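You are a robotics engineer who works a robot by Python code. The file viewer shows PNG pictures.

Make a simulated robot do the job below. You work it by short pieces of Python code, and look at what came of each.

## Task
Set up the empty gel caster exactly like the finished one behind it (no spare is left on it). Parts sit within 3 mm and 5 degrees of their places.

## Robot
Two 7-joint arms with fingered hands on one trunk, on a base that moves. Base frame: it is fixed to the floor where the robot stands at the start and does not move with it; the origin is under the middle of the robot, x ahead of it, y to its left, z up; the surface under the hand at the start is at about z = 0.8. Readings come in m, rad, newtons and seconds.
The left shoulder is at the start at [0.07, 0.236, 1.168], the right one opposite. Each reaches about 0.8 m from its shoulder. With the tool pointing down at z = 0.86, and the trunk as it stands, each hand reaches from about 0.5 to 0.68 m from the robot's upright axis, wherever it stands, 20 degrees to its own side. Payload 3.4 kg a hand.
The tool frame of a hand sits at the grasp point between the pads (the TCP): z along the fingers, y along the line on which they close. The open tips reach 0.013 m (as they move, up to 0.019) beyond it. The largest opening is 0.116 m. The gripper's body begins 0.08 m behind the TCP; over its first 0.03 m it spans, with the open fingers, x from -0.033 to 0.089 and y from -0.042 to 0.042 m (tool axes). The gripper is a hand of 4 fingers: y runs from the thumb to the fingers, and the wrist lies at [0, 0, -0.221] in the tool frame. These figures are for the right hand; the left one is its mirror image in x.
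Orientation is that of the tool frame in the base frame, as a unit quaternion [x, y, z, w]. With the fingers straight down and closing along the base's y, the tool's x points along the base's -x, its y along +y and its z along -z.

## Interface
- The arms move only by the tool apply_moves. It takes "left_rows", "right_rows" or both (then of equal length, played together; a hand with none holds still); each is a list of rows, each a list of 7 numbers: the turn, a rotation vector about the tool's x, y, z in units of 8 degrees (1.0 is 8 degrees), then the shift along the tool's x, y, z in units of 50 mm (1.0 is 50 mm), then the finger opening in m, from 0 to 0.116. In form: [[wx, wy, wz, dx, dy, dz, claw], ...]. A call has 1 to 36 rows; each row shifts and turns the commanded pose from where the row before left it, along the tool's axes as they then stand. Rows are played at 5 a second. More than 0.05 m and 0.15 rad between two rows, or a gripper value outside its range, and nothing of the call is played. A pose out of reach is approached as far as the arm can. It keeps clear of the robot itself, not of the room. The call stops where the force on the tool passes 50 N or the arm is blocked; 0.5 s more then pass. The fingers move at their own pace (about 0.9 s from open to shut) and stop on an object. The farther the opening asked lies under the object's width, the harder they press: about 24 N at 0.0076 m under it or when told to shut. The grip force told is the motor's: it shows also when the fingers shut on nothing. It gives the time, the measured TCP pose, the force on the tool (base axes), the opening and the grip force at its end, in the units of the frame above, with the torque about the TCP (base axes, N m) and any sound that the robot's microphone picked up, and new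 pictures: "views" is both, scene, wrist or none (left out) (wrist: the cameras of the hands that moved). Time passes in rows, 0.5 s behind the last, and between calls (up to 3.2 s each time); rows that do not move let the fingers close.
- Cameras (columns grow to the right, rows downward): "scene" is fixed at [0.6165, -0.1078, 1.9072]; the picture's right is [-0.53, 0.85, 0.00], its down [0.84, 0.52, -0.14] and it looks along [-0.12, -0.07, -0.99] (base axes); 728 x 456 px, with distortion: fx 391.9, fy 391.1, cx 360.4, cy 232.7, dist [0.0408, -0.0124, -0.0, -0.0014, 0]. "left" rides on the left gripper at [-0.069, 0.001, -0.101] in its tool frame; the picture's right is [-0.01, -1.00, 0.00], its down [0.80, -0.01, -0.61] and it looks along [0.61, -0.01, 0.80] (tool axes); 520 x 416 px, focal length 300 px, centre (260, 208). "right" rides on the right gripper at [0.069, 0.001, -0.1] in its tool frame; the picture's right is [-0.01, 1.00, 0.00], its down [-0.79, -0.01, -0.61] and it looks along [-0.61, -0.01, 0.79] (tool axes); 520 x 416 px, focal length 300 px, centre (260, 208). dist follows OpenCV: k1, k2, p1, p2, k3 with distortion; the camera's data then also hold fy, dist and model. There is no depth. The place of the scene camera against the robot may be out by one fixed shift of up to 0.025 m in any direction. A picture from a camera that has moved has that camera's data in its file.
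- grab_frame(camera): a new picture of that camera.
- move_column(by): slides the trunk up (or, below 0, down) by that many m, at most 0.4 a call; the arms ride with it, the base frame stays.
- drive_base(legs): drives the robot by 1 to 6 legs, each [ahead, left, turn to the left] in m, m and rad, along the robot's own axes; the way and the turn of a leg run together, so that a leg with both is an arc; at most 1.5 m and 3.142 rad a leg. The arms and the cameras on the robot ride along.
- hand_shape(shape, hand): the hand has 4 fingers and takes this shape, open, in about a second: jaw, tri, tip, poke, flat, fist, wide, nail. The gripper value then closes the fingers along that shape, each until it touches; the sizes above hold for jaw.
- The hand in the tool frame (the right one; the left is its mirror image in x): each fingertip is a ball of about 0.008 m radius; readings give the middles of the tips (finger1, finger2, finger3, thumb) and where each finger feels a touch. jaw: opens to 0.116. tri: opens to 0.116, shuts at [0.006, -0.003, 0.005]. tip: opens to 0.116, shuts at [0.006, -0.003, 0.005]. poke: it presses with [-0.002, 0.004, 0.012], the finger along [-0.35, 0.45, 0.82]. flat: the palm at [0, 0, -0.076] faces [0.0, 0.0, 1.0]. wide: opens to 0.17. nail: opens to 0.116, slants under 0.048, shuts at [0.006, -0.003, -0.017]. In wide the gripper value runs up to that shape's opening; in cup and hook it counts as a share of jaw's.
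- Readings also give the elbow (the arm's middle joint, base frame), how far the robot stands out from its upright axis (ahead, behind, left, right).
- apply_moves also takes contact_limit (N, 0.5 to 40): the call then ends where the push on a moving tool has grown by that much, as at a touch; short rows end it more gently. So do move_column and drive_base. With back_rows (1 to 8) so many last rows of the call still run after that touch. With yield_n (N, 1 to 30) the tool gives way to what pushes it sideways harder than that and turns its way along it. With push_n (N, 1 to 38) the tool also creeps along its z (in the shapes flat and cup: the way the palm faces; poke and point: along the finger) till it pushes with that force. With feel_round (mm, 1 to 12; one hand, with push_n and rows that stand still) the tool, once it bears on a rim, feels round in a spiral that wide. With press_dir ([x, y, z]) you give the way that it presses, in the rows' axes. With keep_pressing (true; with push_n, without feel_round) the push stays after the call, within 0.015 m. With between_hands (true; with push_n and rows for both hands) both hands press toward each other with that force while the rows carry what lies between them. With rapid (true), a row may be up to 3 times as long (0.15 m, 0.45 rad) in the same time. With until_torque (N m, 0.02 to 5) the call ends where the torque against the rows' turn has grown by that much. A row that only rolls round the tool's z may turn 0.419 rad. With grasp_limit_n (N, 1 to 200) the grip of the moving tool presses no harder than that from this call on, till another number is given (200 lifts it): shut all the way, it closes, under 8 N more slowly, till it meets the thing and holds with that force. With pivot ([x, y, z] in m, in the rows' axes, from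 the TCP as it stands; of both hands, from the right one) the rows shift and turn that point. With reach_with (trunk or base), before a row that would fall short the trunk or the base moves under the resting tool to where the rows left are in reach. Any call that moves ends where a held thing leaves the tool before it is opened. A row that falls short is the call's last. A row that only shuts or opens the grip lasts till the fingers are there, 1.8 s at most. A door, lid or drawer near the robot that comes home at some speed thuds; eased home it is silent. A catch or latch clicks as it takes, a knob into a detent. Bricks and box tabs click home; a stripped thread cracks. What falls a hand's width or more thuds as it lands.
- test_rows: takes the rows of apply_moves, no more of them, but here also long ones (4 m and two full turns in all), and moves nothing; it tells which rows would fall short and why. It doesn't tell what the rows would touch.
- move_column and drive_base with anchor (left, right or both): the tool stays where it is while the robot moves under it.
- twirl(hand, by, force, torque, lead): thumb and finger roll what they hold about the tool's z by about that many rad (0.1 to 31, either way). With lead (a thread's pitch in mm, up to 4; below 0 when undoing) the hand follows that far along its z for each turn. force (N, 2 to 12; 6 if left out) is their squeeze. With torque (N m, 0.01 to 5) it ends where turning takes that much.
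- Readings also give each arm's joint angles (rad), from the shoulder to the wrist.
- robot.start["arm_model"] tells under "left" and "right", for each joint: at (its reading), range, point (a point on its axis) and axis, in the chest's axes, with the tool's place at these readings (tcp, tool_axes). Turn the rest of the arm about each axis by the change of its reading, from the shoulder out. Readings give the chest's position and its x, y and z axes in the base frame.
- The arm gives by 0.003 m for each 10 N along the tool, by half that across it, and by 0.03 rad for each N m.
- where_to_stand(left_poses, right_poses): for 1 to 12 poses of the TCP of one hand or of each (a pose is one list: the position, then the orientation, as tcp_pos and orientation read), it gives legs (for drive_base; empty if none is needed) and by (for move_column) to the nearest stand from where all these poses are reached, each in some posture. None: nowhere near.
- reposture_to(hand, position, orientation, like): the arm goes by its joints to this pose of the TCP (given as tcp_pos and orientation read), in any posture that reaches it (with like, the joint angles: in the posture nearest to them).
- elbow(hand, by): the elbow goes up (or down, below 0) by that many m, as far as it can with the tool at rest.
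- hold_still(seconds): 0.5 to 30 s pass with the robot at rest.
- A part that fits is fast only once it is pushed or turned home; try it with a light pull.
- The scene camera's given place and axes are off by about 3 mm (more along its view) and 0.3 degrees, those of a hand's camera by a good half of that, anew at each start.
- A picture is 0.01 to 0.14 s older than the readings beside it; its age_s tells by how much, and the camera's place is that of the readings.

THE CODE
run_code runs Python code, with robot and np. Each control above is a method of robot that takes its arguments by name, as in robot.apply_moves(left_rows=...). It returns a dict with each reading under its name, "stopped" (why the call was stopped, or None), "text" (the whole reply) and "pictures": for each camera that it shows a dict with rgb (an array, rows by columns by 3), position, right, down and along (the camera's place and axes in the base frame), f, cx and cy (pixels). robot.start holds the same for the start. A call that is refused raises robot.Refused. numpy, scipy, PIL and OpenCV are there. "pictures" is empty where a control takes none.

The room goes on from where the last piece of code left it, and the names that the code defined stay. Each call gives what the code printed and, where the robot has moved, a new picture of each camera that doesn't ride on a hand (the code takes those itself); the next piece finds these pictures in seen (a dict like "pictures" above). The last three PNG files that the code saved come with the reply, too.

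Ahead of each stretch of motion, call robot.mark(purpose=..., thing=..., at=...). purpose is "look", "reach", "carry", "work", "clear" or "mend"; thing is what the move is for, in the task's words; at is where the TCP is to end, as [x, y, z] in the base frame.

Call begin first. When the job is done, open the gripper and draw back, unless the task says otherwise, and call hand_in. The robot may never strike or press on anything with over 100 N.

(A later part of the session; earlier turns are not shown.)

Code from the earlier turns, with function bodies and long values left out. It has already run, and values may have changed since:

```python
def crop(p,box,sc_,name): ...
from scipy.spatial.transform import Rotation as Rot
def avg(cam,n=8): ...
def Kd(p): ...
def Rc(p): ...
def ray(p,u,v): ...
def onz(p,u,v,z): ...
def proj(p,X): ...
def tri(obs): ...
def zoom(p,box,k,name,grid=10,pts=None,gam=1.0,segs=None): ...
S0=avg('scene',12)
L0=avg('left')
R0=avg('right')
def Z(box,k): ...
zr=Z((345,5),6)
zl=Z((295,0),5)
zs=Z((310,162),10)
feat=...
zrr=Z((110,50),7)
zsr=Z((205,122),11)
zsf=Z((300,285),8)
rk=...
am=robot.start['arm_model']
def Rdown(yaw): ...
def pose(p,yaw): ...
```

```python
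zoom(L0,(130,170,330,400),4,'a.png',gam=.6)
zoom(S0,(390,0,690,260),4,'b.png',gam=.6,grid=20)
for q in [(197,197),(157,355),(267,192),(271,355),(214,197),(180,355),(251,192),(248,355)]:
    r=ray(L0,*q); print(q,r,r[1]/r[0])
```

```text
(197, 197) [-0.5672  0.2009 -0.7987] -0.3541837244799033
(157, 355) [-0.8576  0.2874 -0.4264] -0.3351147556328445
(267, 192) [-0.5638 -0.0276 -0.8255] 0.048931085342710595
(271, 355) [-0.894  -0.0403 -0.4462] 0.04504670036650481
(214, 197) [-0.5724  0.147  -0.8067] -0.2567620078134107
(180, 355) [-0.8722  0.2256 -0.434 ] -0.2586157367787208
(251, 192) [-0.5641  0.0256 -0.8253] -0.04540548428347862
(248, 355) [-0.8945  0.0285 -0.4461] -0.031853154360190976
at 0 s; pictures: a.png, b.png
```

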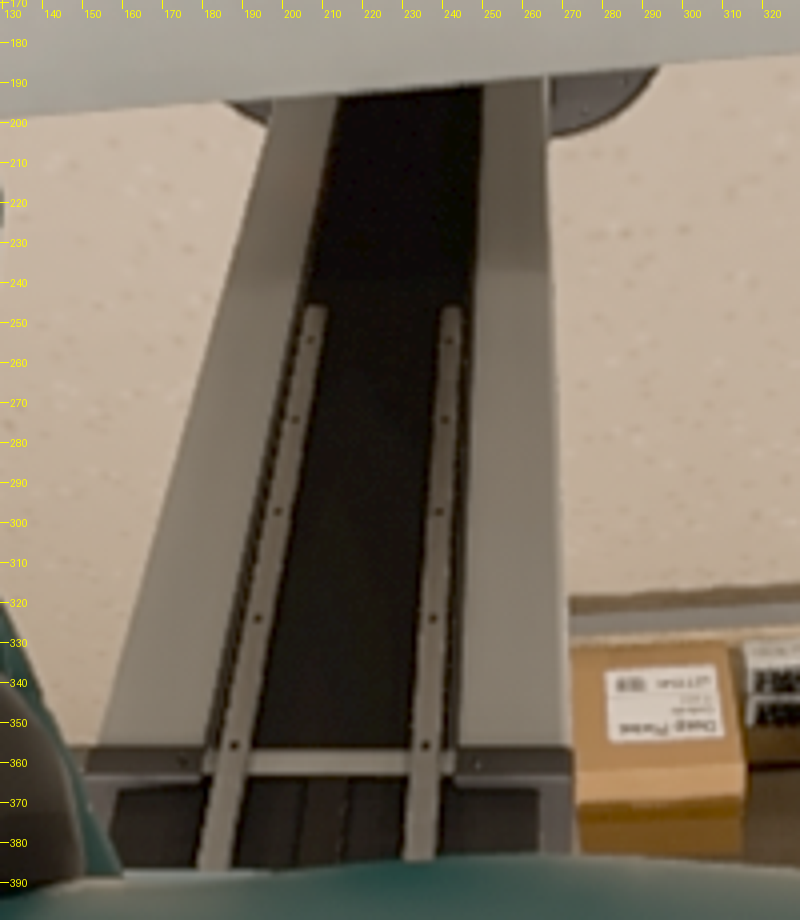

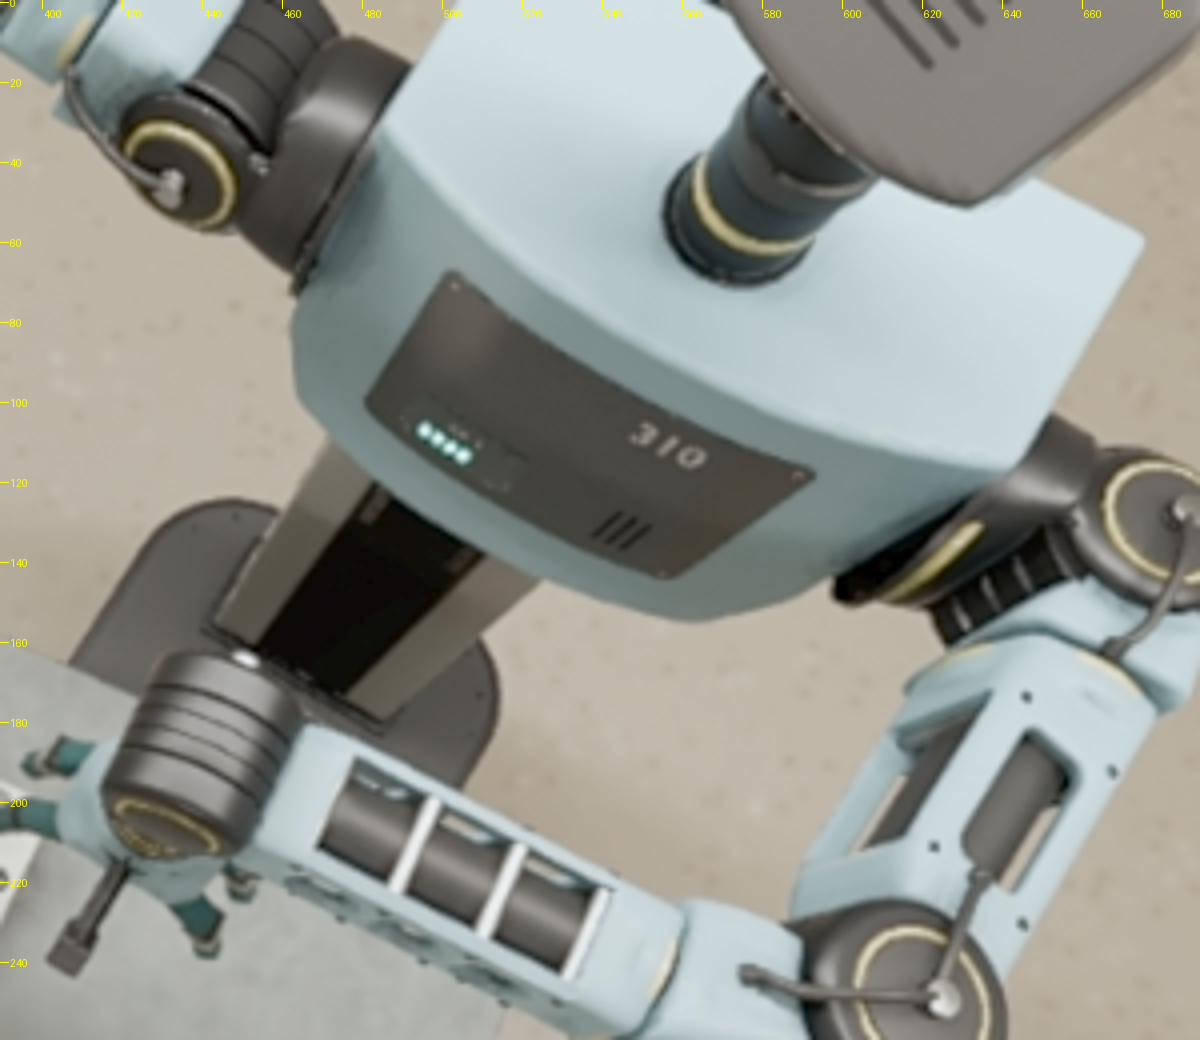

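```python
from scipy.optimize import least_squares
def fk(h,q):
    m=am[h]; R=np.eye(3); t=np.zeros(3); pts=[]
    for i in range(7):
        p=np.array(m['point'][i]); a=np.array(m['axis'][i]); a=a/np.linalg.norm(a)
        pts.append(R@p+t)
        Ri=Rot.from_rotvec(a*(q[i]-m['at'][i])).as_matrix()
        t=t+R@(p-Ri@p); R=R@Ri
    return R@np.array(m['tcp'])+t, R@np.array(m['tool_axes']).T, pts
def ik(h,p,Rm,q0,base=(0,0,0),dz=0):
    Rb=Rot.from_euler('z',base[2]).as_matrix()
    pc=Rb.T@(np.array(p)-np.array([base[0],base[1],1.169+dz])); Rcn=Rb.T@Rm
    lo,hi=np.array(am[h]['range']).T
    def f(q):
        a,b,_=fk(h,q)
        return np.r_[(a-pc)*100,Rot.from_matrix(b@Rcn.T).as_rotvec()*30,(q-q0)*.05,0.1*((q-(lo+hi)/2)/((hi-lo)/2))**5]
    s=least_squares(f,np.clip(q0,lo+.03,hi-.03),bounds=(lo+.02,hi-.02))
    a,b,pts=fk(h,s.x)
    return s.x,np.linalg.norm(a-pc),Rb@pts[3]+[base[0],base[1],1.169+dz]
for base,dz in [((.14,-.12,0),-.05),((.15,-.10,0),-.05),((.13,-.08,-.15),-.05),((.16,-.12,0),0)]:
    print(base,dz)
    q=np.array(am['left']['at'])
    for p,y in [((.65,0,1.0),50),((.751,.135,.93),96),((.751,.135,.82),96),((.6,-.05,.92),96),((.423,-.224,.92),96),((.423,-.224,.835),96)]:
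        q,e,el=ik('left',p,Rdown(y).as_matrix(),q,base,dz); print(' L',p,np.round(q,2),round(e,4),el)
    q=np.array(am['right']['at'])
    for p,y in [((.42,-.572,.93),-84),((.42,-.572,.845),-84),((.43,-.28,.93),6),((.43,-.28,.86),6),((.58,-.557,.845),-84),((.418,-.17,.93),6),((.418,-.17,.86),6)]:
        q,e,el=ik('right',p,Rdown(y).as_matrix(),q,base,dz); print(' R',p,np.round(q,2),round(e,4),el)
for z in (.9,.95,1.0,1.05): print(z,onz(S0,463,100,z),onz(S0,565,154,z),onz(S0,507,137,z))
```

```text
(0.14, -0.12, 0) -0.05
 L (0.65, 0, 1.0) [ 1.92  0.51 -1.74  1.45 -1.27  1.61  0.23] 0.0 [0.4465 0.226  1.2011]
 L (0.751, 0.135, 0.93) [ 1.74  0.49 -1.83  0.9  -1.34  1.53  0.49] 0.0 [0.4591 0.2224 1.156 ]
 L (0.751, 0.135, 0.82) [ 1.52  0.47 -1.78  0.85 -1.45  1.37  0.48] 0.0 [0.4633 0.2169 1.0997]
 L (0.6, -0.05, 0.92) [ 1.8   0.47 -1.77  1.68 -1.38  1.46  1.28] 0.0 [0.4582 0.2182 1.1707]
 L (0.423, -0.224, 0.92) [ 1.86 -0.06 -1.69  1.79 -1.32  1.38  1.92] 0.0 [0.4684 0.073  1.1923]
 L (0.423, -0.224, 0.835) [ 1.63 -0.09 -1.8   1.77 -1.56  1.33  1.96] 0.0 [0.4773 0.0672 1.1281]
 R (0.42, -0.572, 0.93) [-0.85  1.09  1.14  2.23  1.46 -1.95  0.12] 0.0 [ 0.1376 -0.6083  1.0423]
 R (0.42, -0.572, 0.845) [-0.84  0.98  0.88  2.22  1.24 -1.77  0.06] 0.0 [ 0.12   -0.5933  1.0165]
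 R (0.43, -0.28, 0.93) [ 1.1   0.94 -0.98  2.49  1.57 -1.91 -0.21] 0.002 [ 0.3747 -0.5614  1.0525]
 R (0.43, -0.28, 0.86) [ 1.17  1.04 -1.35  2.49  1.35 -1.65 -0.25] 0.0014 [ 0.3603 -0.5751  1.0624]
 R (0.58, -0.557, 0.845) [ 1.2   1.38 -1.32  1.68  1.49 -1.47  0.19] 0.0 [ 0.2829 -0.6174  1.0988]
 R (0.418, -0.17, 0.93) [ 1.69  0.55 -1.55  2.33  1.71 -1.56  0.1 ] 0.0 [ 0.4532 -0.4728  1.1514]
 R (0.418, -0.17, 0.86) [ 1.63  0.53 -1.76  2.33  1.5  -1.42  0.12] 0.0 [ 0.457  -0.4685  1.1299]
(0.15, -0.1, 0) -0.05
 L (0.65, 0, 1.0) [ 1.92  0.47 -1.74  1.48 -1.26  1.6   0.29] 0.0 [0.4595 0.2373 1.2033]
 L (0.751, 0.135, 0.93) [ 1.76  0.5  -1.83  0.99 -1.34  1.52  0.57] 0.0 [0.4672 0.2457 1.1593]
 L (0.751, 0.135, 0.82) [ 1.53  0.48 -1.79  0.95 -1.46  1.36  0.56] 0.0 [0.4719 0.241  1.1025]
 L (0.6, -0.05, 0.92) [ 1.8   0.42 -1.77  1.69 -1.37  1.45  1.33] 0.0 [0.4726 0.2251 1.1727]
 L (0.423, -0.224, 0.92) [ 1.84 -0.14 -1.68  1.74 -1.32  1.39  1.94] 0.0 [0.475  0.0726 1.1886]
 L (0.423, -0.224, 0.835) [ 1.59 -0.16 -1.77  1.72 -1.58  1.37  1.97] 0.0 [0.4832 0.0683 1.1184]
 R (0.42, -0.572, 0.93) [-0.88  1.05  1.2   2.2   1.44 -1.96  0.04] 0.0 [ 0.1368 -0.5841  1.0392]
 R (0.42, -0.572, 0.845) [-0.85  0.93  0.93  2.19  1.23 -1.78 -0.03] 0.0 [ 0.12   -0.5675  1.0123]
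 R (0.43, -0.28, 0.93) [ 0.98  0.98 -0.85  2.49  1.57 -1.96 -0.27] 0.0119 [ 0.3702 -0.5483  1.0409]
 R (0.43, -0.28, 0.86) [ 0.81  1.04 -0.99  2.49  1.29 -1.81 -0.36] 0.0112 [ 0.3441 -0.557   1.0211]
 R (0.58, -0.557, 0.845) [ 0.86  1.41 -0.94  1.68  1.46 -1.51  0.13] 0.0 [ 0.279  -0.6001  1.0891]
 R (0.418, -0.17, 0.93) [ 1.6   0.63 -1.47  2.41  1.68 -1.63  0.11] 0.0 [ 0.4549 -0.4719  1.1298]
 R (0.418, -0.17, 0.86) [ 1.58  0.62 -1.73  2.41  1.46 -1.46  0.12] 0.0 [ 0.456  -0.4703  1.1179]
(0.13, -0.08, -0.15) -0.05
 L (0.65, 0, 1.0) [ 1.94  0.63 -1.76  1.54 -1.28  1.62  0.35] 0.0 [0.4742 0.248  1.1994]
 L (0.751, 0.135, 0.93) [ 1.78  0.7  -1.84  1.12 -1.37  1.53  0.64] 0.0 [0.476  0.2661 1.159 ]
 L (0.751, 0.135, 0.82) [ 1.54  0.69 -1.79  1.08 -1.48  1.35  0.64] 0.0 [0.4812 0.2614 1.1054]
 L (0.6, -0.05, 0.92) [ 1.8   0.57 -1.77  1.74 -1.4   1.47  1.39] 0.0 [0.4884 0.2323 1.1682]
 L (0.423, -0.224, 0.92) [ 1.84 -0.03 -1.71  1.74 -1.32  1.39  1.98] 0.0 [0.4871 0.0701 1.1889]
 L (0.423, -0.224, 0.835) [ 1.63 -0.05 -1.81  1.72 -1.54  1.33  2.02] 0.0 [0.4944 0.0634 1.1287]
 R (0.42, -0.572, 0.93) [ 0.24  2.   -0.4   2.    1.91 -1.29 -0.01] 0.0 [ 0.1245 -0.572   1.2264]
 R (0.42, -0.572, 0.845) [ 0.11  1.85 -0.46  1.99  1.7  -1.15  0.05] 0.0 [ 0.1398 -0.5873  1.1856]
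 R (0.43, -0.28, 0.93) [ 1.39  0.96 -1.27  2.36  1.61 -1.75 -0.43] 0.0 [ 0.307  -0.5535  1.0963]
 R (0.43, -0.28, 0.86) [ 1.42  0.98 -1.57  2.36  1.43 -1.54 -0.45] 0.0 [ 0.3019 -0.5564  1.0938]
 R (0.58, -0.557, 0.845) [ 1.44  1.09 -1.55  1.37  1.53 -1.46  0.03] 0.0 [ 0.2773 -0.57    1.1007]
 R (0.418, -0.17, 0.93) [ 1.76  0.54 -1.61  2.26  1.73 -1.51 -0.12] 0.0 [ 0.3864 -0.4729  1.1653]
 R (0.418, -0.17, 0.86) [ 1.66  0.52 -1.78  2.26  1.53 -1.39 -0.09] 0.0 [ 0.393  -0.4688  1.1368]
(0.16, -0.12, 0) 0
 L (0.65, 0, 1.0) [ 1.81  0.57 -1.72  1.61 -1.37  1.55  0.32] 0.0 [0.4664 0.2433 1.222 ]
 L (0.751, 0.135, 0.93) [ 1.65  0.59 -1.78  1.08 -1.44  1.46  0.58] 0.0 [0.4695 0.2479 1.1816]
 L (0.751, 0.135, 0.82) [ 1.41  0.53 -1.74  0.95 -1.54  1.29  0.54] 0.0 [0.4741 0.2312 1.1249]
 L (0.6, -0.05, 0.92) [ 1.65  0.51 -1.75  1.77 -1.53  1.43  1.36] 0.0 [0.4796 0.2266 1.1843]
 L (0.423, -0.224, 0.92) [ 1.66 -0.08 -1.71  1.84 -1.52  1.41  2.02] 0.0 [0.4968 0.0677 1.1897]
 L (0.423, -0.224, 0.835) [ 1.42 -0.09 -1.82  1.77 -1.76  1.37  2.01] 0.0 [0.4931 0.0652 1.1225]
 R (0.42, -0.572, 0.93) [-0.86  0.93  1.04  2.29  1.31 -1.88  0.04] 0.0 [ 0.128  -0.588   1.0651]
 R (0.42, -0.572, 0.845) [-0.83  0.83  0.77  2.22  1.07 -1.71 -0.03] 0.0 [ 0.1164 -0.5688  1.039 ]
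 R (0.43, -0.28, 0.93) [ 0.8   0.88 -0.92  2.49  1.32 -1.95 -0.26] 0.0151 [ 0.3775 -0.5499  1.0488]
 R (0.43, -0.28, 0.86) [ 0.74  1.   -1.16  2.49  1.07 -1.71 -0.3 ] 0.0046 [ 0.3511 -0.5692  1.0517]
 R (0.58, -0.557, 0.845) [ 0.78  1.4  -1.01  1.72  1.42 -1.37  0.2 ] 0.0 [ 0.2884 -0.619   1.1304]
 R (0.418, -0.17, 0.93) [ 1.47  0.54 -1.57  2.39  1.48 -1.6   0.18] 0.0 [ 0.4756 -0.4693  1.1452]
 R (0.418, -0.17, 0.86) [ 1.42  0.52 -1.8   2.34  1.27 -1.45  0.18] 0.0 [ 0.4747 -0.4661  1.1271]
0.9 [ 0.0425 -0.1386  0.9   ] [0.0328 0.1657 0.9   ] [0.0714 0.0133 0.9   ]
0.95 [ 0.071 -0.137  0.95 ] [0.0617 0.1521 0.95  ] [0.0984 0.0073 0.95  ]
1.0 [ 0.0995 -0.1355  1.    ] [0.0907 0.1385 1.    ] [0.1255 0.0013 1.    ]
1.05 [ 0.128 -0.134  1.05 ] [0.1197 0.1249 1.05  ] [ 0.1525 -0.0047  1.05  ]
at 0 s; pictures: none, as the robot has not moved
```

```python
import time
t0=time.time()
for p in [(.65,.236),(.7,.236),(.75,.236),(.8,.236),(.7,.135),(.7,.0),(.7,.35),(.7,.5),(.6,-.1),(.5,-.15),(.65,-.2)]:
    r=robot.where_to_stand(left_poses=[pose([*p,.9],50)]); print('L',p,r['text'].replace('\n',' '))
for p in [(.65,-.236),(.7,-.236),(.75,-.236),(.8,-.236),(.7,-.4),(.7,-.1),(.7,0),(.6,-.56)]:
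    r=robot.where_to_stand(right_poses=[pose([*p,.9],-30)]); print('R',p,r['text'].replace('\n',' '))
print(time.time()-t0)
for z in (.2,.3): print([onz(S0,*q,z) for q in [(407,166),(422,140),(445,125),(513,175),(503,197),(441,156),(485,180)]])
zoom(S0,(400,150,600,456),3,'a.png',gam=.7,grid=20)
```

```text
L (0.65, 0.236) legs: [[0.075, -0.075, 0.0], [0.0, 0.0, -0.262]] by: 0.0
L (0.7, 0.236) legs: [[0.225, -0.15, 0.0]] by: 0.0
L (0.75, 0.236) legs: [[0.225, -0.15, 0.0], [0.0, 0.0, -0.262]] by: 0.0
L (0.8, 0.236) legs: [[0.225, -0.15, 0.0], [0.0, 0.0, -0.262]] by: 0.0
L (0.7, 0.135) legs: [[0.225, -0.15, 0.0]] by: 0.0
L (0.7, 0.0) legs: [[0.225, -0.15, 0.0]] by: 0.0
L (0.7, 0.35) legs: [[0.225, -0.15, 0.0], [0.0, 0.0, -0.262]] by: 0.0
L (0.7, 0.5) legs: [[0.3, 0.525, 0.0]] by: 0.0
L (0.6, -0.1) legs: [[0.075, -0.075, 0.0], [0.0, 0.0, -0.262]] by: 0.0
L (0.5, -0.15) legs: [[0.075, -0.15, 0.0]] by: 0.0
L (0.65, -0.2) legs: [[0.225, -0.15, 0.0]] by: 0.0
R (0.65, -0.236) legs: [[0.075, -0.075, 0.0], [0.0, 0.0, 0.262]] by: 0.0
R (0.7, -0.236) legs: [[0.075, -0.075, 0.0], [0.0, 0.0, 0.524]] by: 0.0
R (0.75, -0.236) legs: [[0.225, -0.15, 0.0], [0.0, 0.0, 0.262]] by: 0.0
R (0.8, -0.236) legs: [[0.225, -0.15, 0.0], [0.0, 0.0, 0.262]] by: 0.0
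R (0.7, -0.4) legs: [[0.225, -0.15, 0.0]] by: 0.0
R (0.7, -0.1) legs: [[0.075, -0.075, 0.0], [0.0, 0.0, 0.524]] by: 0.0
R (0.7, 0) legs: [[0.0, 0.0, 1.047]] by: 0.0
R (0.6, -0.56) legs: [[0.15, -0.15, 0.0]] by: 0.0
8.972996234893799
[array([ 0.0466, -0.2163,  0.2   ]), array([-0.0936, -0.2215,  0.2   ]), array([-0.2098, -0.1691,  0.2   ]), array([-0.1669,  0.2069,  0.2   ]), array([-0.0557,  0.2185,  0.2   ]), array([-0.0742, -0.1103,  0.2   ]), array([-0.0815,  0.1127,  0.2   ])]
[array([ 0.08  , -0.2099,  0.3   ]), array([-0.052 , -0.2149,  0.3   ]), array([-0.1614, -0.1655,  0.3   ]), array([-0.121 ,  0.1884,  0.3   ]), array([-0.0163,  0.1994,  0.3   ]), array([-0.0337, -0.1101,  0.3   ]), array([-0.0406,  0.0998,  0.3   ])]
at 0 s; pictures: scene, a.png
```

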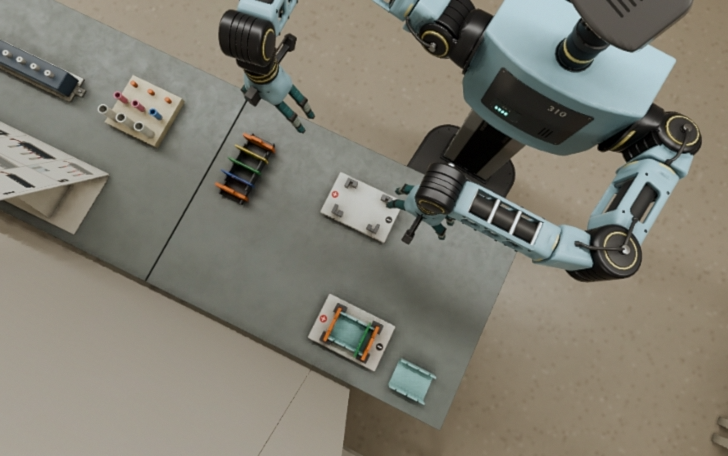

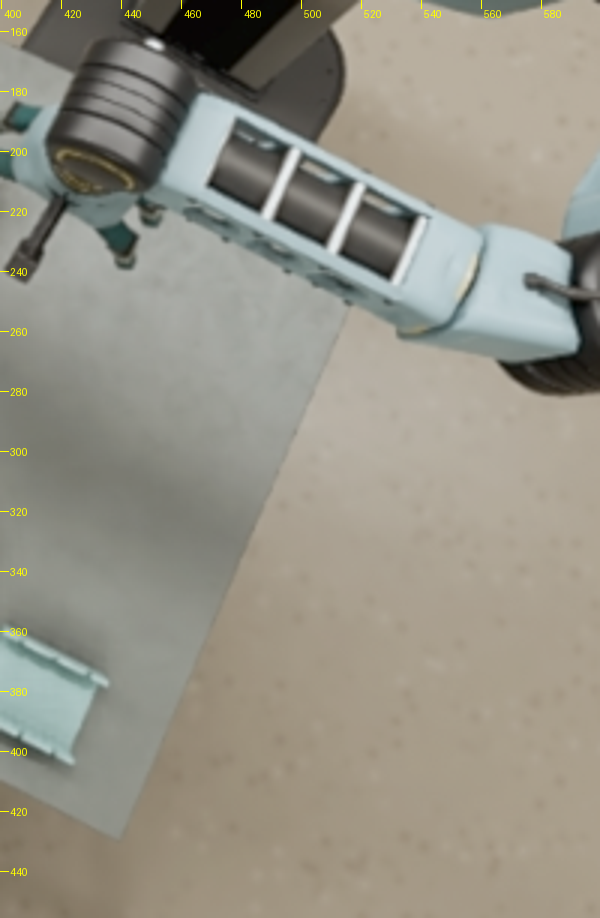

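```python
robot.mark(purpose='reach',thing='gel tray',at=[.751,.135,.825])
st=robot.drive_base(legs=[[.128,-.130,-.262]])
print(st['text'])
S1=avg('scene',10);L1=avg('left');R1=avg('right')
zoom(L1,(0,0,520,416),2,'a.png',grid=50);zoom(R1,(0,0,520,416),2,'b.png',grid=50)
```

```text
t: 2.2
left_tcp_pos: [0.4824, -0.3228, 1.0532]
left_orientation: [0.129, 0.992, 0.001, -0.001]
left_ft_force: [-0.4, 0.5, 0.6]
left_ft_torque: [-0.06, -0.06, 0.03]
left_finger_gap: 0.1161
left_finger_force: 0.1
left_shape: jaw
left_fingertips: [[-0.0186, 0.0666, 0.0051], [0.019, 0.0655, 0.0051], [0.0182, -0.0662, 0.0057], [-0.0187, -0.0663, 0.0044]]
left_joint angles: [1.747, 0.026, -1.424, 1.459, -1.41, 1.738, -0.112]
left_elbow: [0.4953, -0.0201, 1.2186]
right_tcp_pos: [0.3633, -0.6775, 1.1234]
right_orientation: [0.129, 0.992, 0.0, -0.001]
right_ft_force: [1.0, 1.2, 0.3]
right_ft_torque: [-0.02, 0.02, 0.0]
right_finger_gap: 0.1159
right_finger_force: 0.0
right_shape: jaw
right_fingertips: [[0.0187, 0.0656, 0.005], [-0.0187, 0.0667, 0.0048], [-0.0187, -0.0658, 0.0065], [0.0187, -0.0656, 0.0044]]
right_joint angles: [0.068, 1.838, 0.288, 1.747, 1.909, -1.862, -1.314]
right_elbow: [0.0731, -0.6499, 1.2499]
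trunk travel left (down, up): [-0.675, 0.265]
robot x, y, heading: [0.1116, -0.1471, -0.259]
stands out: [0.499, 0.263, 0.291, 0.564]
chest position: [0.1129, -0.1459, 1.1684]
chest axes: [[0.9668, -0.2554, -0.0019], [0.2554, 0.9668, 0.0011], [0.0015, -0.0016, 1.0]]
at 2 s; pictures: scene, a.png, b.png
```

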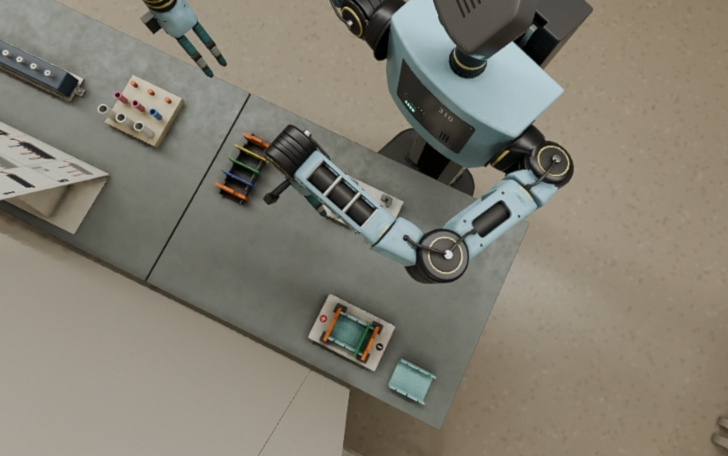

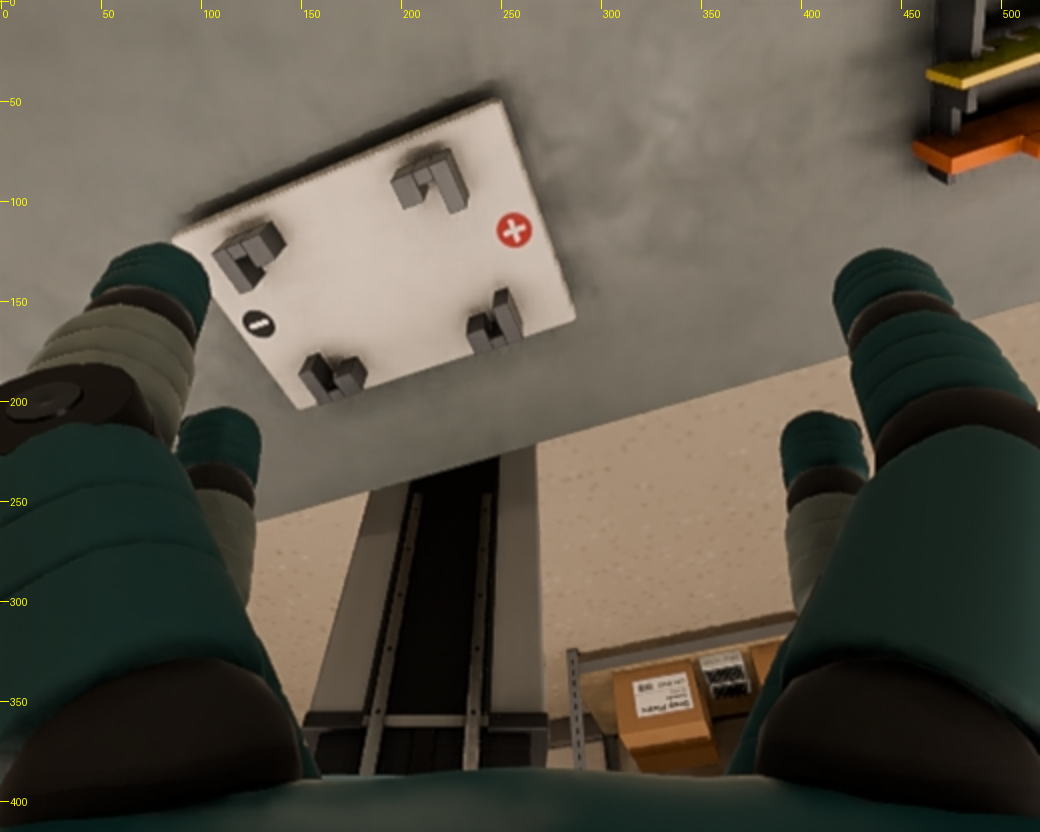

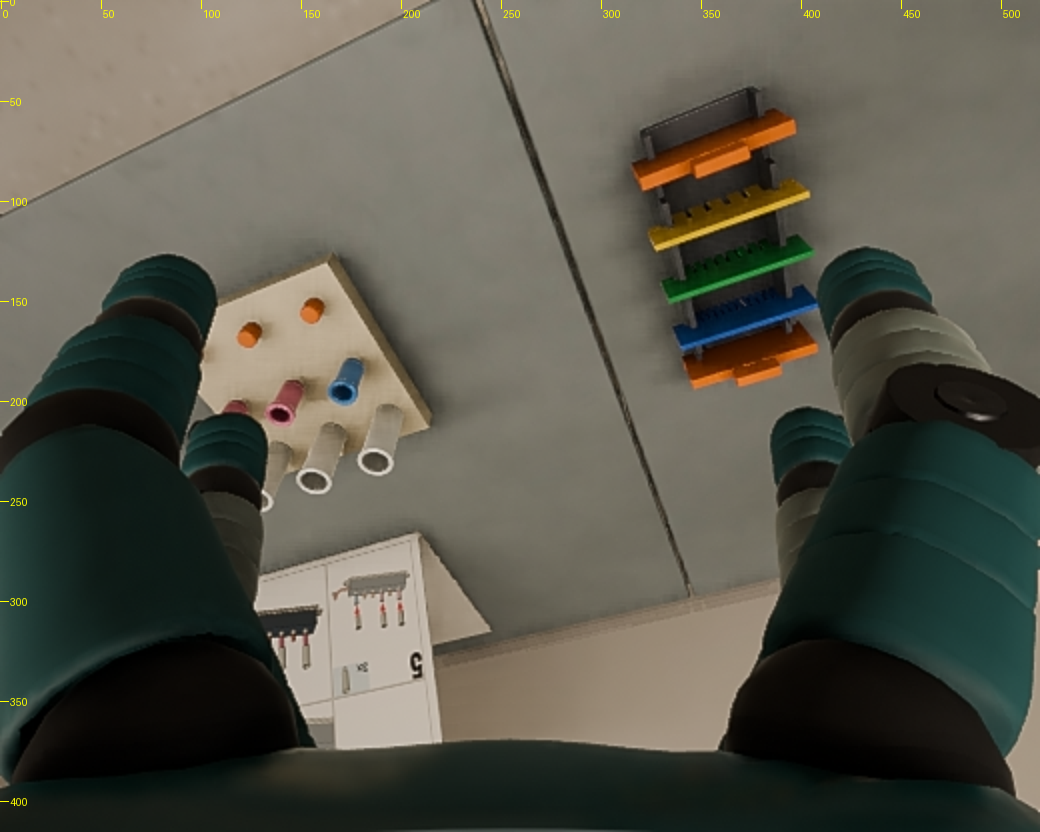

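```python
from scipy.spatial.transform import Slerp
from scipy.interpolate import PchipInterpolator, CubicSpline
def cur(h): return np.array(st[h+'_tcp_pos']),Rot.from_quat(st[h+'_orientation'])
def rows_from(p0,R0_,poses):
    rows=[];p,R=np.array(p0),R0_
    for (q,Q,g) in poses:
        w=(R.inv()*Q).as_rotvec()/np.radians(8); d=R.inv().apply(np.array(q)-p)/.05
        rows.append([*map(float,w),*map(float,d),float(g)]); p,R=np.array(q),Q
    return rows
def plan(h,wps,n=None,vmax=.04,wmax=.13,start=None,g0=None):
    # wps: list of (pos,Rot,gap); smooth, eased path through them
    p0,Q0=start if start is not None else cur(h)
    if g0 is None: g0=min(.116,st[h+'_finger_gap'])
    P=np.array([p0]+[np.array(w[0],float) for w in wps]); Q=Rot.concatenate([Q0]+[w[1] for w in wps]); G=[g0]+[w[2] for w in wps]
    c=[max(np.linalg.norm(P[i+1]-P[i])/vmax,(Q[i].inv()*Q[i+1]).magnitude()/wmax,1e-3) for i in range(len(wps))]
    s=np.r_[0,np.cumsum(c)]
    f=PchipInterpolator(s,P) if len(P)>2 else (lambda x:np.array([np.interp(x,s,P[:,i]) for i in range(3)]).T)
    sl=Slerp(s,Q)
    N=n or max(2,int(np.ceil(s[-1]))+2)
    while True:
        v=np.ones(N); 
        if N>=5: v[0]=v[-1]=.4; v[1]=v[-2]=.8
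        elif N>=3: v[0]=v[-1]=.6
        x=np.minimum(np.cumsum(v)/v.sum()*s[-1],s[-1])
        rows=rows_from(p0,Q0,[(f(t),sl(t),np.interp(t,s,G)) for t in x])
        A=np.array(rows)
        if np.linalg.norm(A[:,3:6],axis=1).max()<.99 and np.linalg.norm(A[:,:3],axis=1).max()*np.radians(8)<.148: return rows
        N+=1
def brief(r,hs=('left','right')):
    print('t',r['t'],'stopped',r['stopped'])
    for h in hs:
        R=Rot.from_quat(r[h+'_orientation']); e=(R*Rot.from_quat([0,1,0,0]).inv()).as_euler('ZYX',degrees=True)
        print(h,r[h+'_tcp_pos'],'yaw,p,r',np.round(e,2),'F',r[h+'_ft_force'],'T',r[h+'_ft_torque'],'gap',r[h+'_finger_gap'],'grip',r[h+'_finger_force'],'q',r[h+'_joint angles'])
    known=set(robot.start.keys())
    for k in r:
        if k not in known and k!='pictures': print('  ',k,r[k])
rows=plan('left',[((.66,-.02,1.0),Rdown(58),.112),((.751,.135,.915),Rdown(96),.108)])
print(len(rows)); print(robot.test_rows(left_rows=rows)['text'])
```

```text
17
every row is in reach
left fingertips at the last pose, as now bent (base frame): [[0.682, 0.147, 0.91], [0.686, 0.109, 0.91], [0.817, 0.123, 0.91], [0.813, 0.161, 0.91]]
at 2 s; pictures: scene
```

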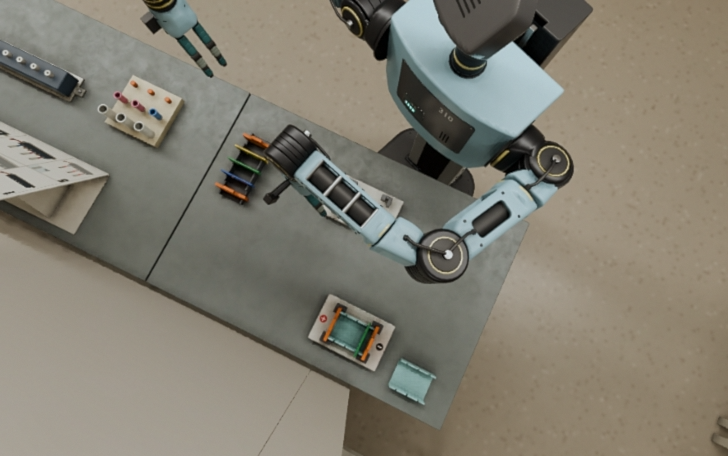

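```python
robot.mark(purpose='reach',thing='gel tray',at=[.751,.135,.825])
st=robot.apply_moves(left_rows=plan('left',[((.695,.02,.98),Rdown(72),.112)]),views='none'); brief(st,['left'])
L2=avg('left',6)
st=robot.apply_moves(left_rows=plan('left',[((.751,.135,.905),Rdown(96),.108)]),views='none'); brief(st,['left'])
L3=avg('left',6)
zoom(L2,(0,0,520,416),2,'a.png',grid=50);zoom(L3,(0,0,520,416),2,'b.png',grid=50)
```

```text
t 5.9 stopped None
left [0.6954, 0.0198, 0.9808] yaw,p,r [71.86  0.03  0.16] F [-0.7, 0.2, 0.6] T [0.0, 0.02, 0.02] gap 0.1115 grip 0.0 q [1.606, 0.969, -1.518, 1.536, -1.553, 1.651, 0.51]
   left joints allow a turn about the tool's z of [3.491, -2.443]
t 7.7 stopped None
left [0.7496, 0.1343, 0.9042] yaw,p,r [96.08 -0.23 -0.26] F [-0.1, -0.1, 0.6] T [0.01, -0.04, 0.01] gap 0.108 grip 0.1 q [1.459, 1.009, -1.543, 1.171, -1.602, 1.482, 0.529]
   left joints allow a turn about the tool's z of [3.491, -2.443]
at 8 s; pictures: scene, a.png, b.png
```

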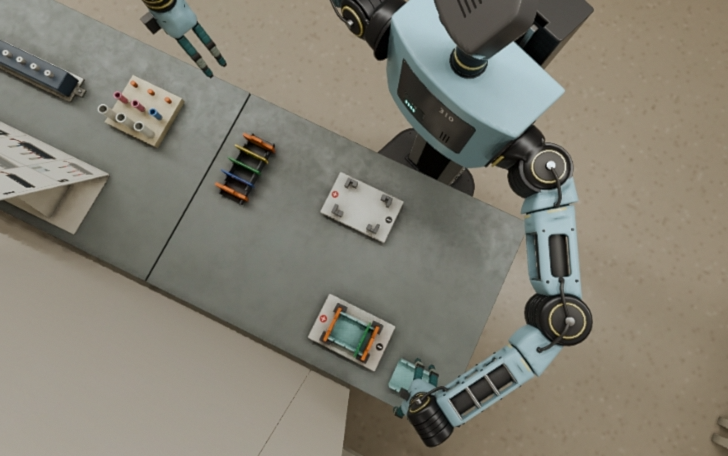

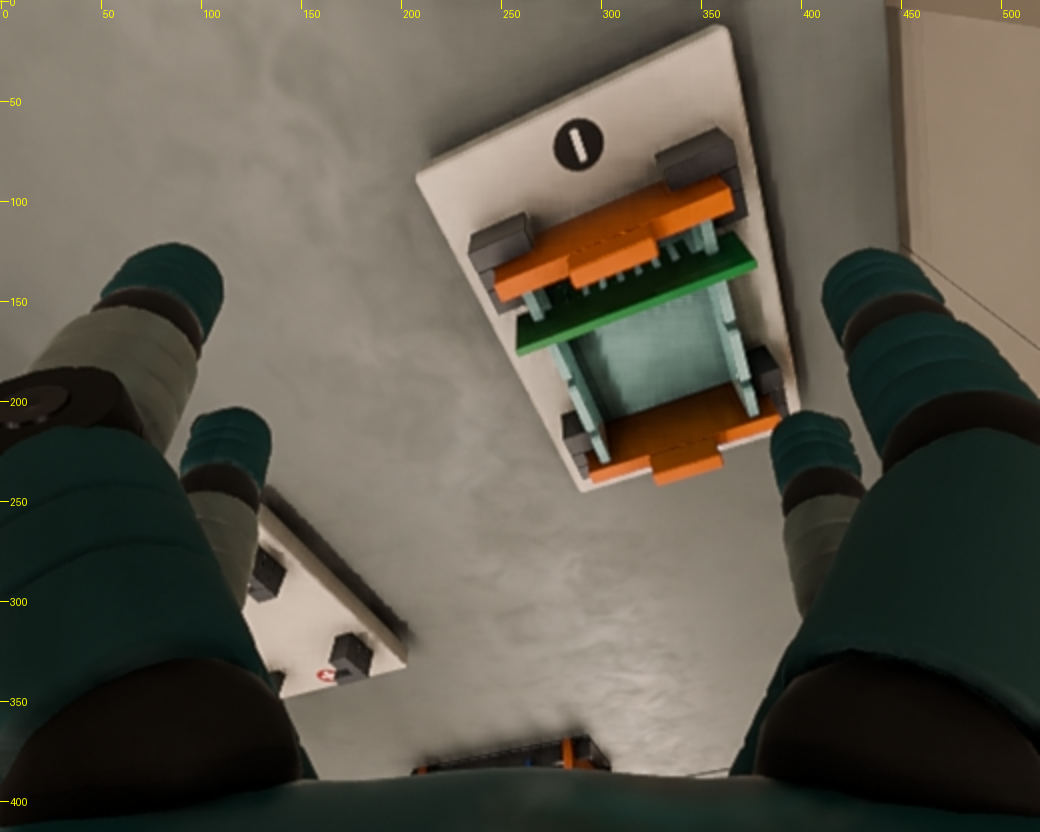

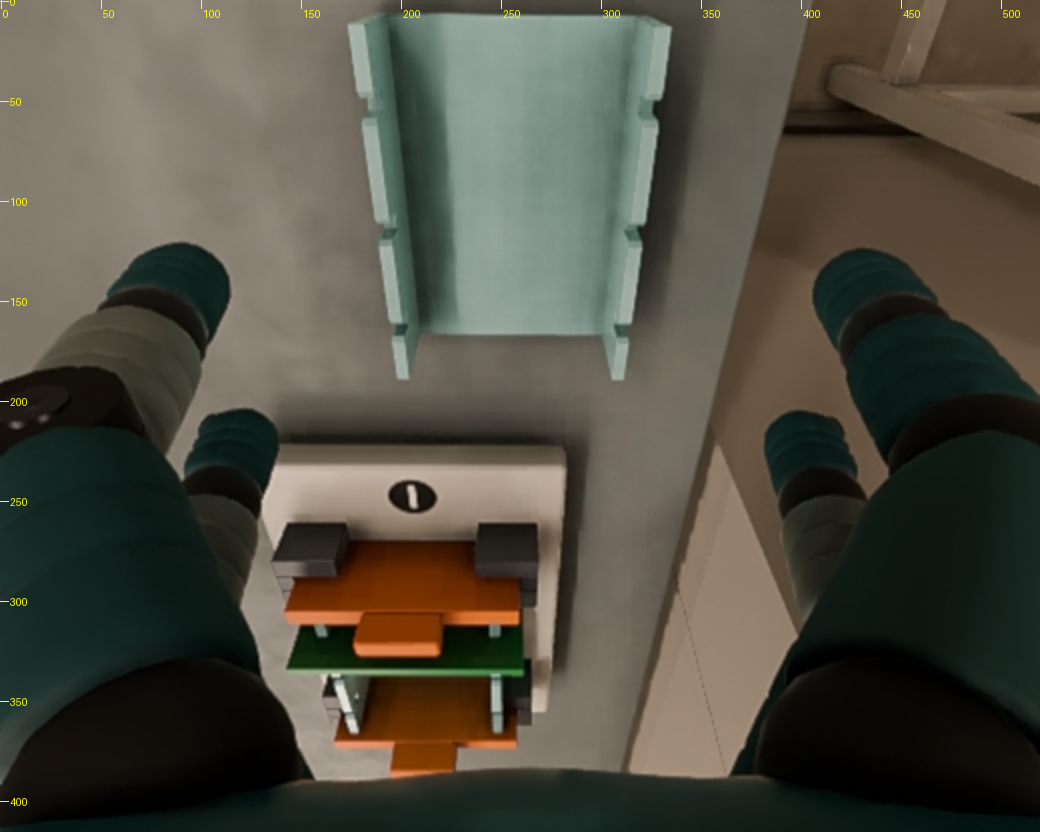

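```python
S2=avg('scene',10)
zoom(L2,(200,50,410,255),5,'a.png',gam=.7)
zoom(L3,(160,0,350,200),5,'b.png',gam=.9)
zoom(L3,(125,210,295,395),6,'c.png',gam=.7)
for p in (L2,L3): print({k:v for k,v in p.items() if k!='rgb'})
```

```text
{'position': array([0.7154, 0.084 , 1.0809]), 'right': array([ 0.9531, -0.3029, -0.0028]), 'down': array([-0.2391, -0.7579,  0.6069]), 'along': array([-0.1859, -0.5778, -0.7947]), 'f': 300.2, 'cx': 260.0, 'cy': 208.0, 'age_s': 0.023}
{'position': array([0.7409, 0.2036, 1.0042]), 'right': array([0.9933, 0.1158, 0.0027]), 'down': array([ 0.0906, -0.7913,  0.6047]), 'along': array([ 0.0722, -0.6004, -0.7965]), 'f': 300.2, 'cx': 260.0, 'cy': 208.0, 'age_s': 0.035}
at 8 s; pictures: a.png, b.png, c.png
```

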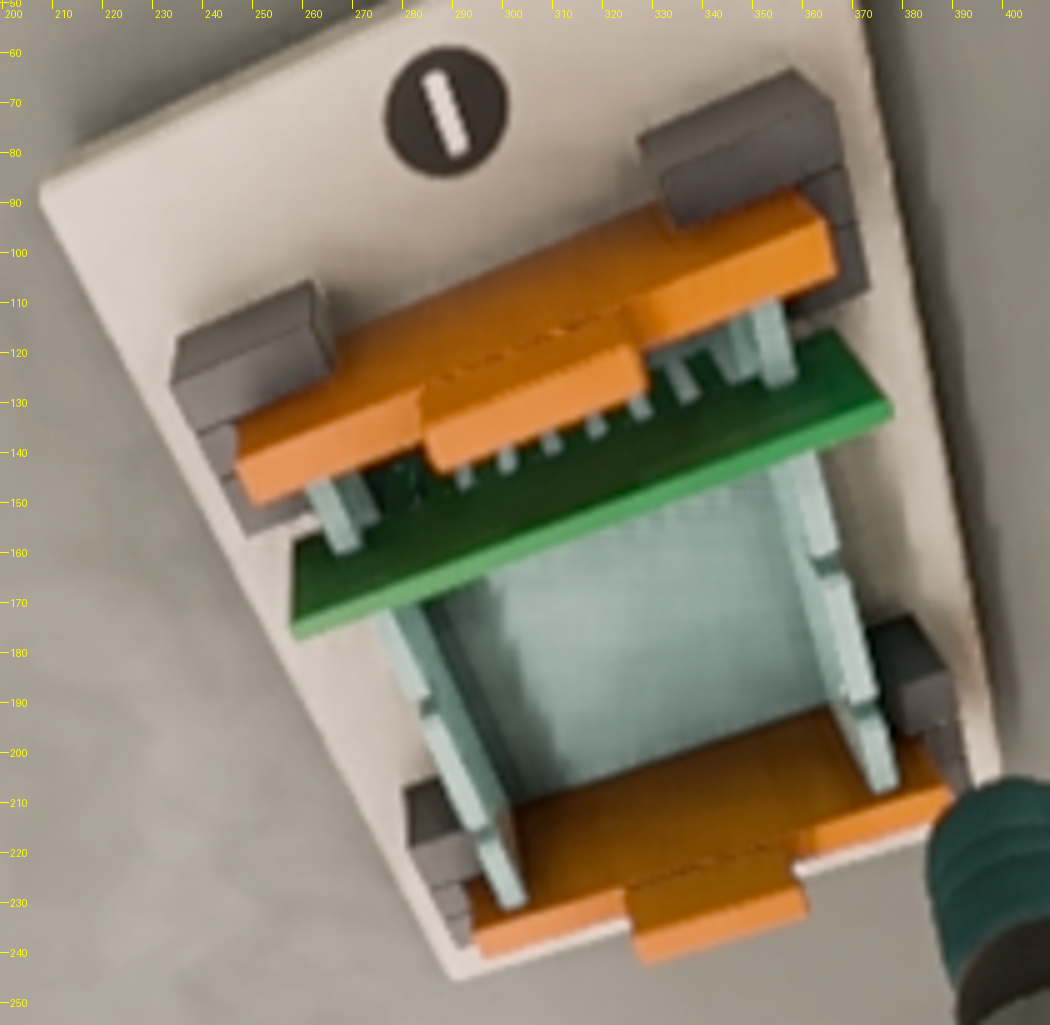

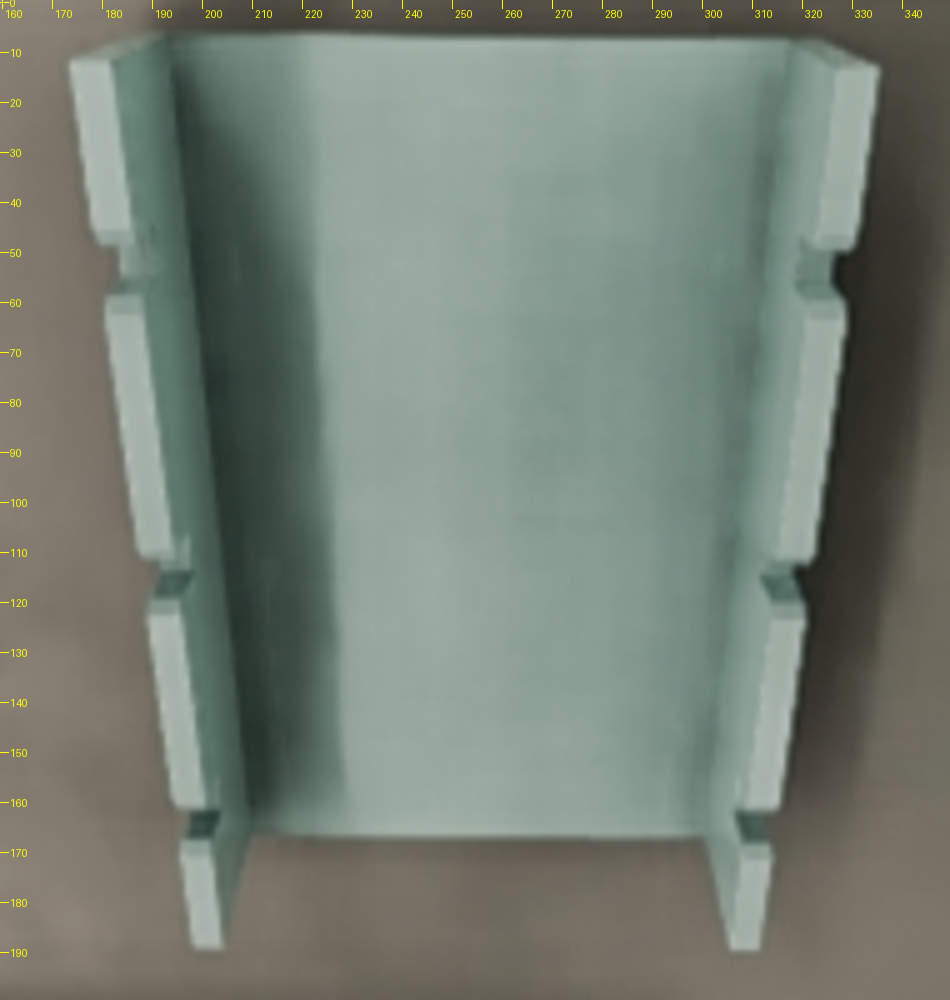

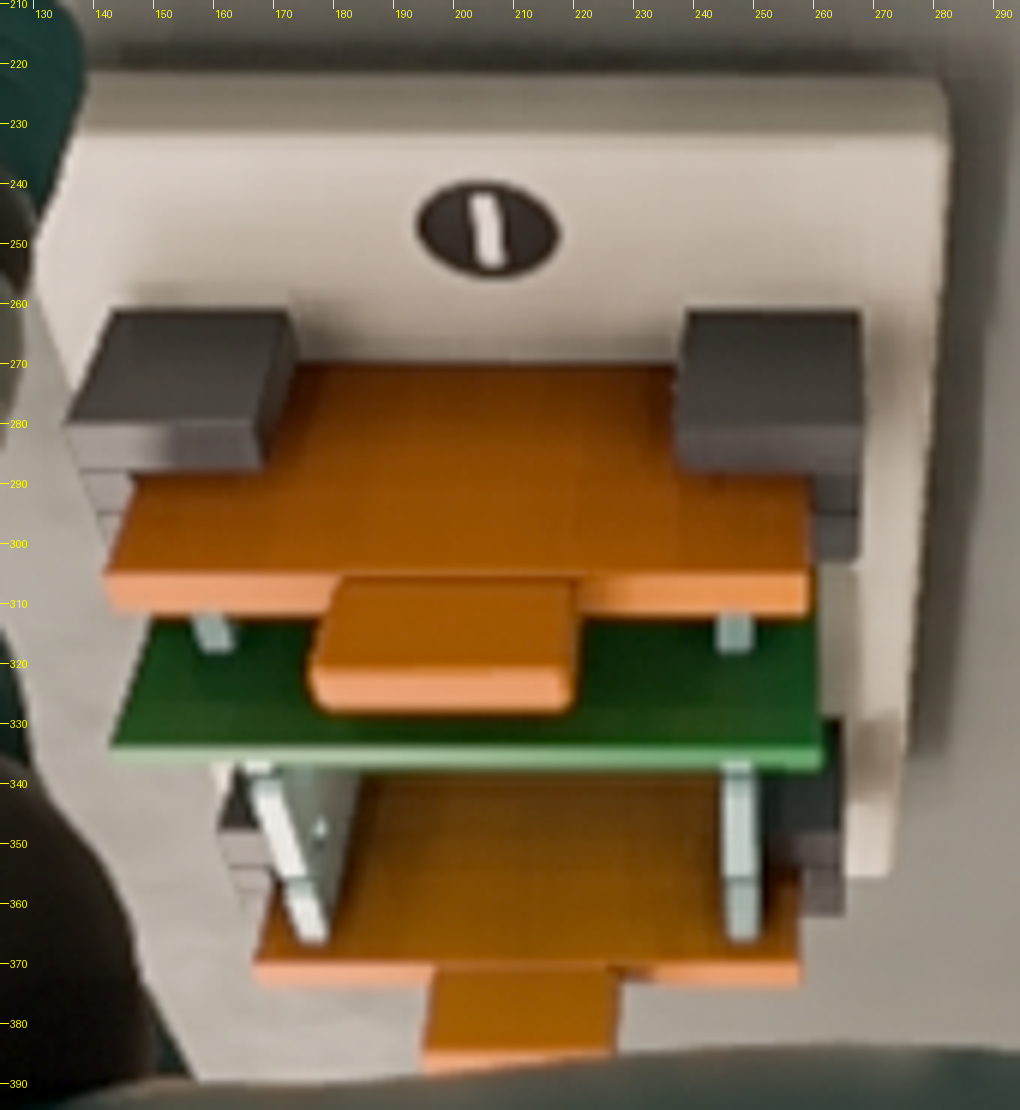

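```python
z2=Z((200,50),5); z3=Z((125,210),6); z3t=Z((160,0),5)
F={'minus':((447,112),(488,229)),'plate far R':None,
'dam- top near L':((237,466),(103,572)),'dam- top far L':((256,506),(112,614)),'dam- top near R':((825,232),(811,574)),'dam- top far R':((838,273),(809,616)),
'tab- near L':((424,436),(309,669)),'tab- far L':((440,476),(320,713)),'tab- near R':((637,343),(576,671)),'tab- far R':((649,385),(572,714)),
'comb near L':((290,622),(109,747)),'comb far L':((298,640),(114,767)),'comb near R':((889,397),(822,749)),'comb far R':((894,415),(821,770)),
'dam+ near L':((474,934),(252,961)),'dam+ far L':((486,959),(258,982)),
'tab+ near L':((634,941),(422,1051)),'tab+ near R':((803,890),(613,1051)),
'wallL end outer':((503,911),(303,944)),'wallL end inner':((527,904),(329,944)),'wallR end inner':((876,796),(731,941)),'wallR end outer':((899,788),(758,941)),
'post-L top outer':((169,384),(66,421)),'post-L bot outer':((178,340),(113,310)),'post-L bot inner':((312,280),(289,310)),'post-L top inner far':((334,373),(266,471)),
'post-R bot inner':((637,138),(686,310)),'post-R bot outer':((793,67),(861,311)),'post-R top outer':((834,106),(866,424)),'post-R top inner far':((678,229),(676,472)),'post-R inner far outer':((870,290),(858,561)),
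}
T={}
for k,v in F.items():
    if v: T[k],e=tri([(L2,*z2(*v[0])),(L3,*z3(*v[1]))]); T[k+'_e']=e
c0=np.array([.7296,-.066,0]); Ry=Rot.from_euler('z',-6.1,degrees=True)
for k,v in F.items():
    if v: print(f'{k:24s}',np.round(Ry.apply(T[k]-c0)*1000,1),T[k+'_e'])
```

```text
minus                    [ -2.4  87.7 824. ] [array([-1.13,  0.15]), array([1.09, 0.28])]
dam- top near L          [-50.5  61.1 861.1] [array([-1.12,  0.1 ]), array([1.2 , 0.18])]
dam- top far L           [-50.2  54.4 862.9] [array([-1.13,  0.1 ]), array([1.2 , 0.18])]
dam- top near R          [ 42.6  59.4 859.9] [array([-0.84,  0.16]), array([0.73, 0.22])]
dam- top far R           [ 42.5  54.  862.7] [array([-0.99,  0.17]), array([0.84, 0.27])]
tab- near L              [-20.4  59.9 874.5] [array([-1.49,  0.14]), array([1.47, 0.3 ])]
tab- far L               [-19.9  54.  876.9] [array([-0.91,  0.1 ]), array([0.9 , 0.18])]
tab- near R              [ 12.7  61.  875.2] [array([-0.46,  0.08]), array([0.44, 0.11])]
tab- far R               [ 12.2  55.7 877.9] [array([-0.69,  0.1 ]), array([0.65, 0.17])]
comb near L              [-51.6  37.6 872.1] [array([-1.08,  0.1 ]), array([1.14, 0.16])]
comb far L               [-51.4  34.6 873.2] [array([-0.92,  0.09]), array([0.98, 0.13])]
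comb near R              [ 44.1  37.  871.8] [array([-0.63,  0.1 ]), array([0.54, 0.17])]
comb far R               [ 43.9  34.9 873.6] [array([-0.56,  0.09]), array([0.49, 0.16])]
dam+ near L              [-50.4 -48.7 860.8] [array([-1.06,  0.07]), array([1.07, 0.19])]
dam+ far L               [-50.5 -55.8 861.1] [array([-1.12,  0.06]), array([1.13, 0.21])]
tab+ near L              [-20.  -50.2 874.3] [array([-0.7 ,  0.04]), array([0.68, 0.16])]
tab+ near R              [ 11.4 -50.  874.4] [array([-1.01,  0.03]), array([0.89, 0.28])]
wallL end outer          [-42.9 -47.6 858.4] [array([-0.32,  0.03]), array([0.34, 0.05])]
wallL end inner          [-38.2 -47.6 858.4] [array([-0.61,  0.05]), array([0.62, 0.12])]
wallR end inner          [ 30.  -49.  857.3] [array([-0.82,  0.04]), array([0.71, 0.24])]
wallR end outer          [ 34.5 -48.9 857.3] [array([-0.64,  0.04]), array([0.55, 0.18])]
post-L top outer         [-58.1  72.1 845. ] [array([-0.89,  0.07]), array([0.97, 0.15])]
post-L bot outer         [-58.2  71.8 824.6] [array([-0.79,  0.07]), array([0.85, 0.15])]
post-L bot inner         [-32.6  72.  824.8] [array([-0.92,  0.09]), array([0.95, 0.2 ])]
post-L top inner far     [-32.4  63.5 846.5] [array([-0.81,  0.09]), array([0.83, 0.16])]
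post-R bot inner         [ 24.5  71.6 824.1] [array([-0.88,  0.16]), array([0.8 , 0.22])]
post-R bot outer         [ 49.8  72.1 824.6] [array([-0.84,  0.19]), array([0.74, 0.22])]
post-R top outer         [ 50.3  70.4 843.8] [array([-1.22,  0.25]), array([1.03, 0.32])]
post-R top inner far     [ 24.3  63.4 846.6] [array([-1.27,  0.2 ]), array([1.13, 0.32])]
post-R inner far outer   [ 49.8  41.7 845.4] [array([-0.96,  0.17]), array([0.82, 0.26])]
at 8 s; pictures: none, as the robot has not moved
```

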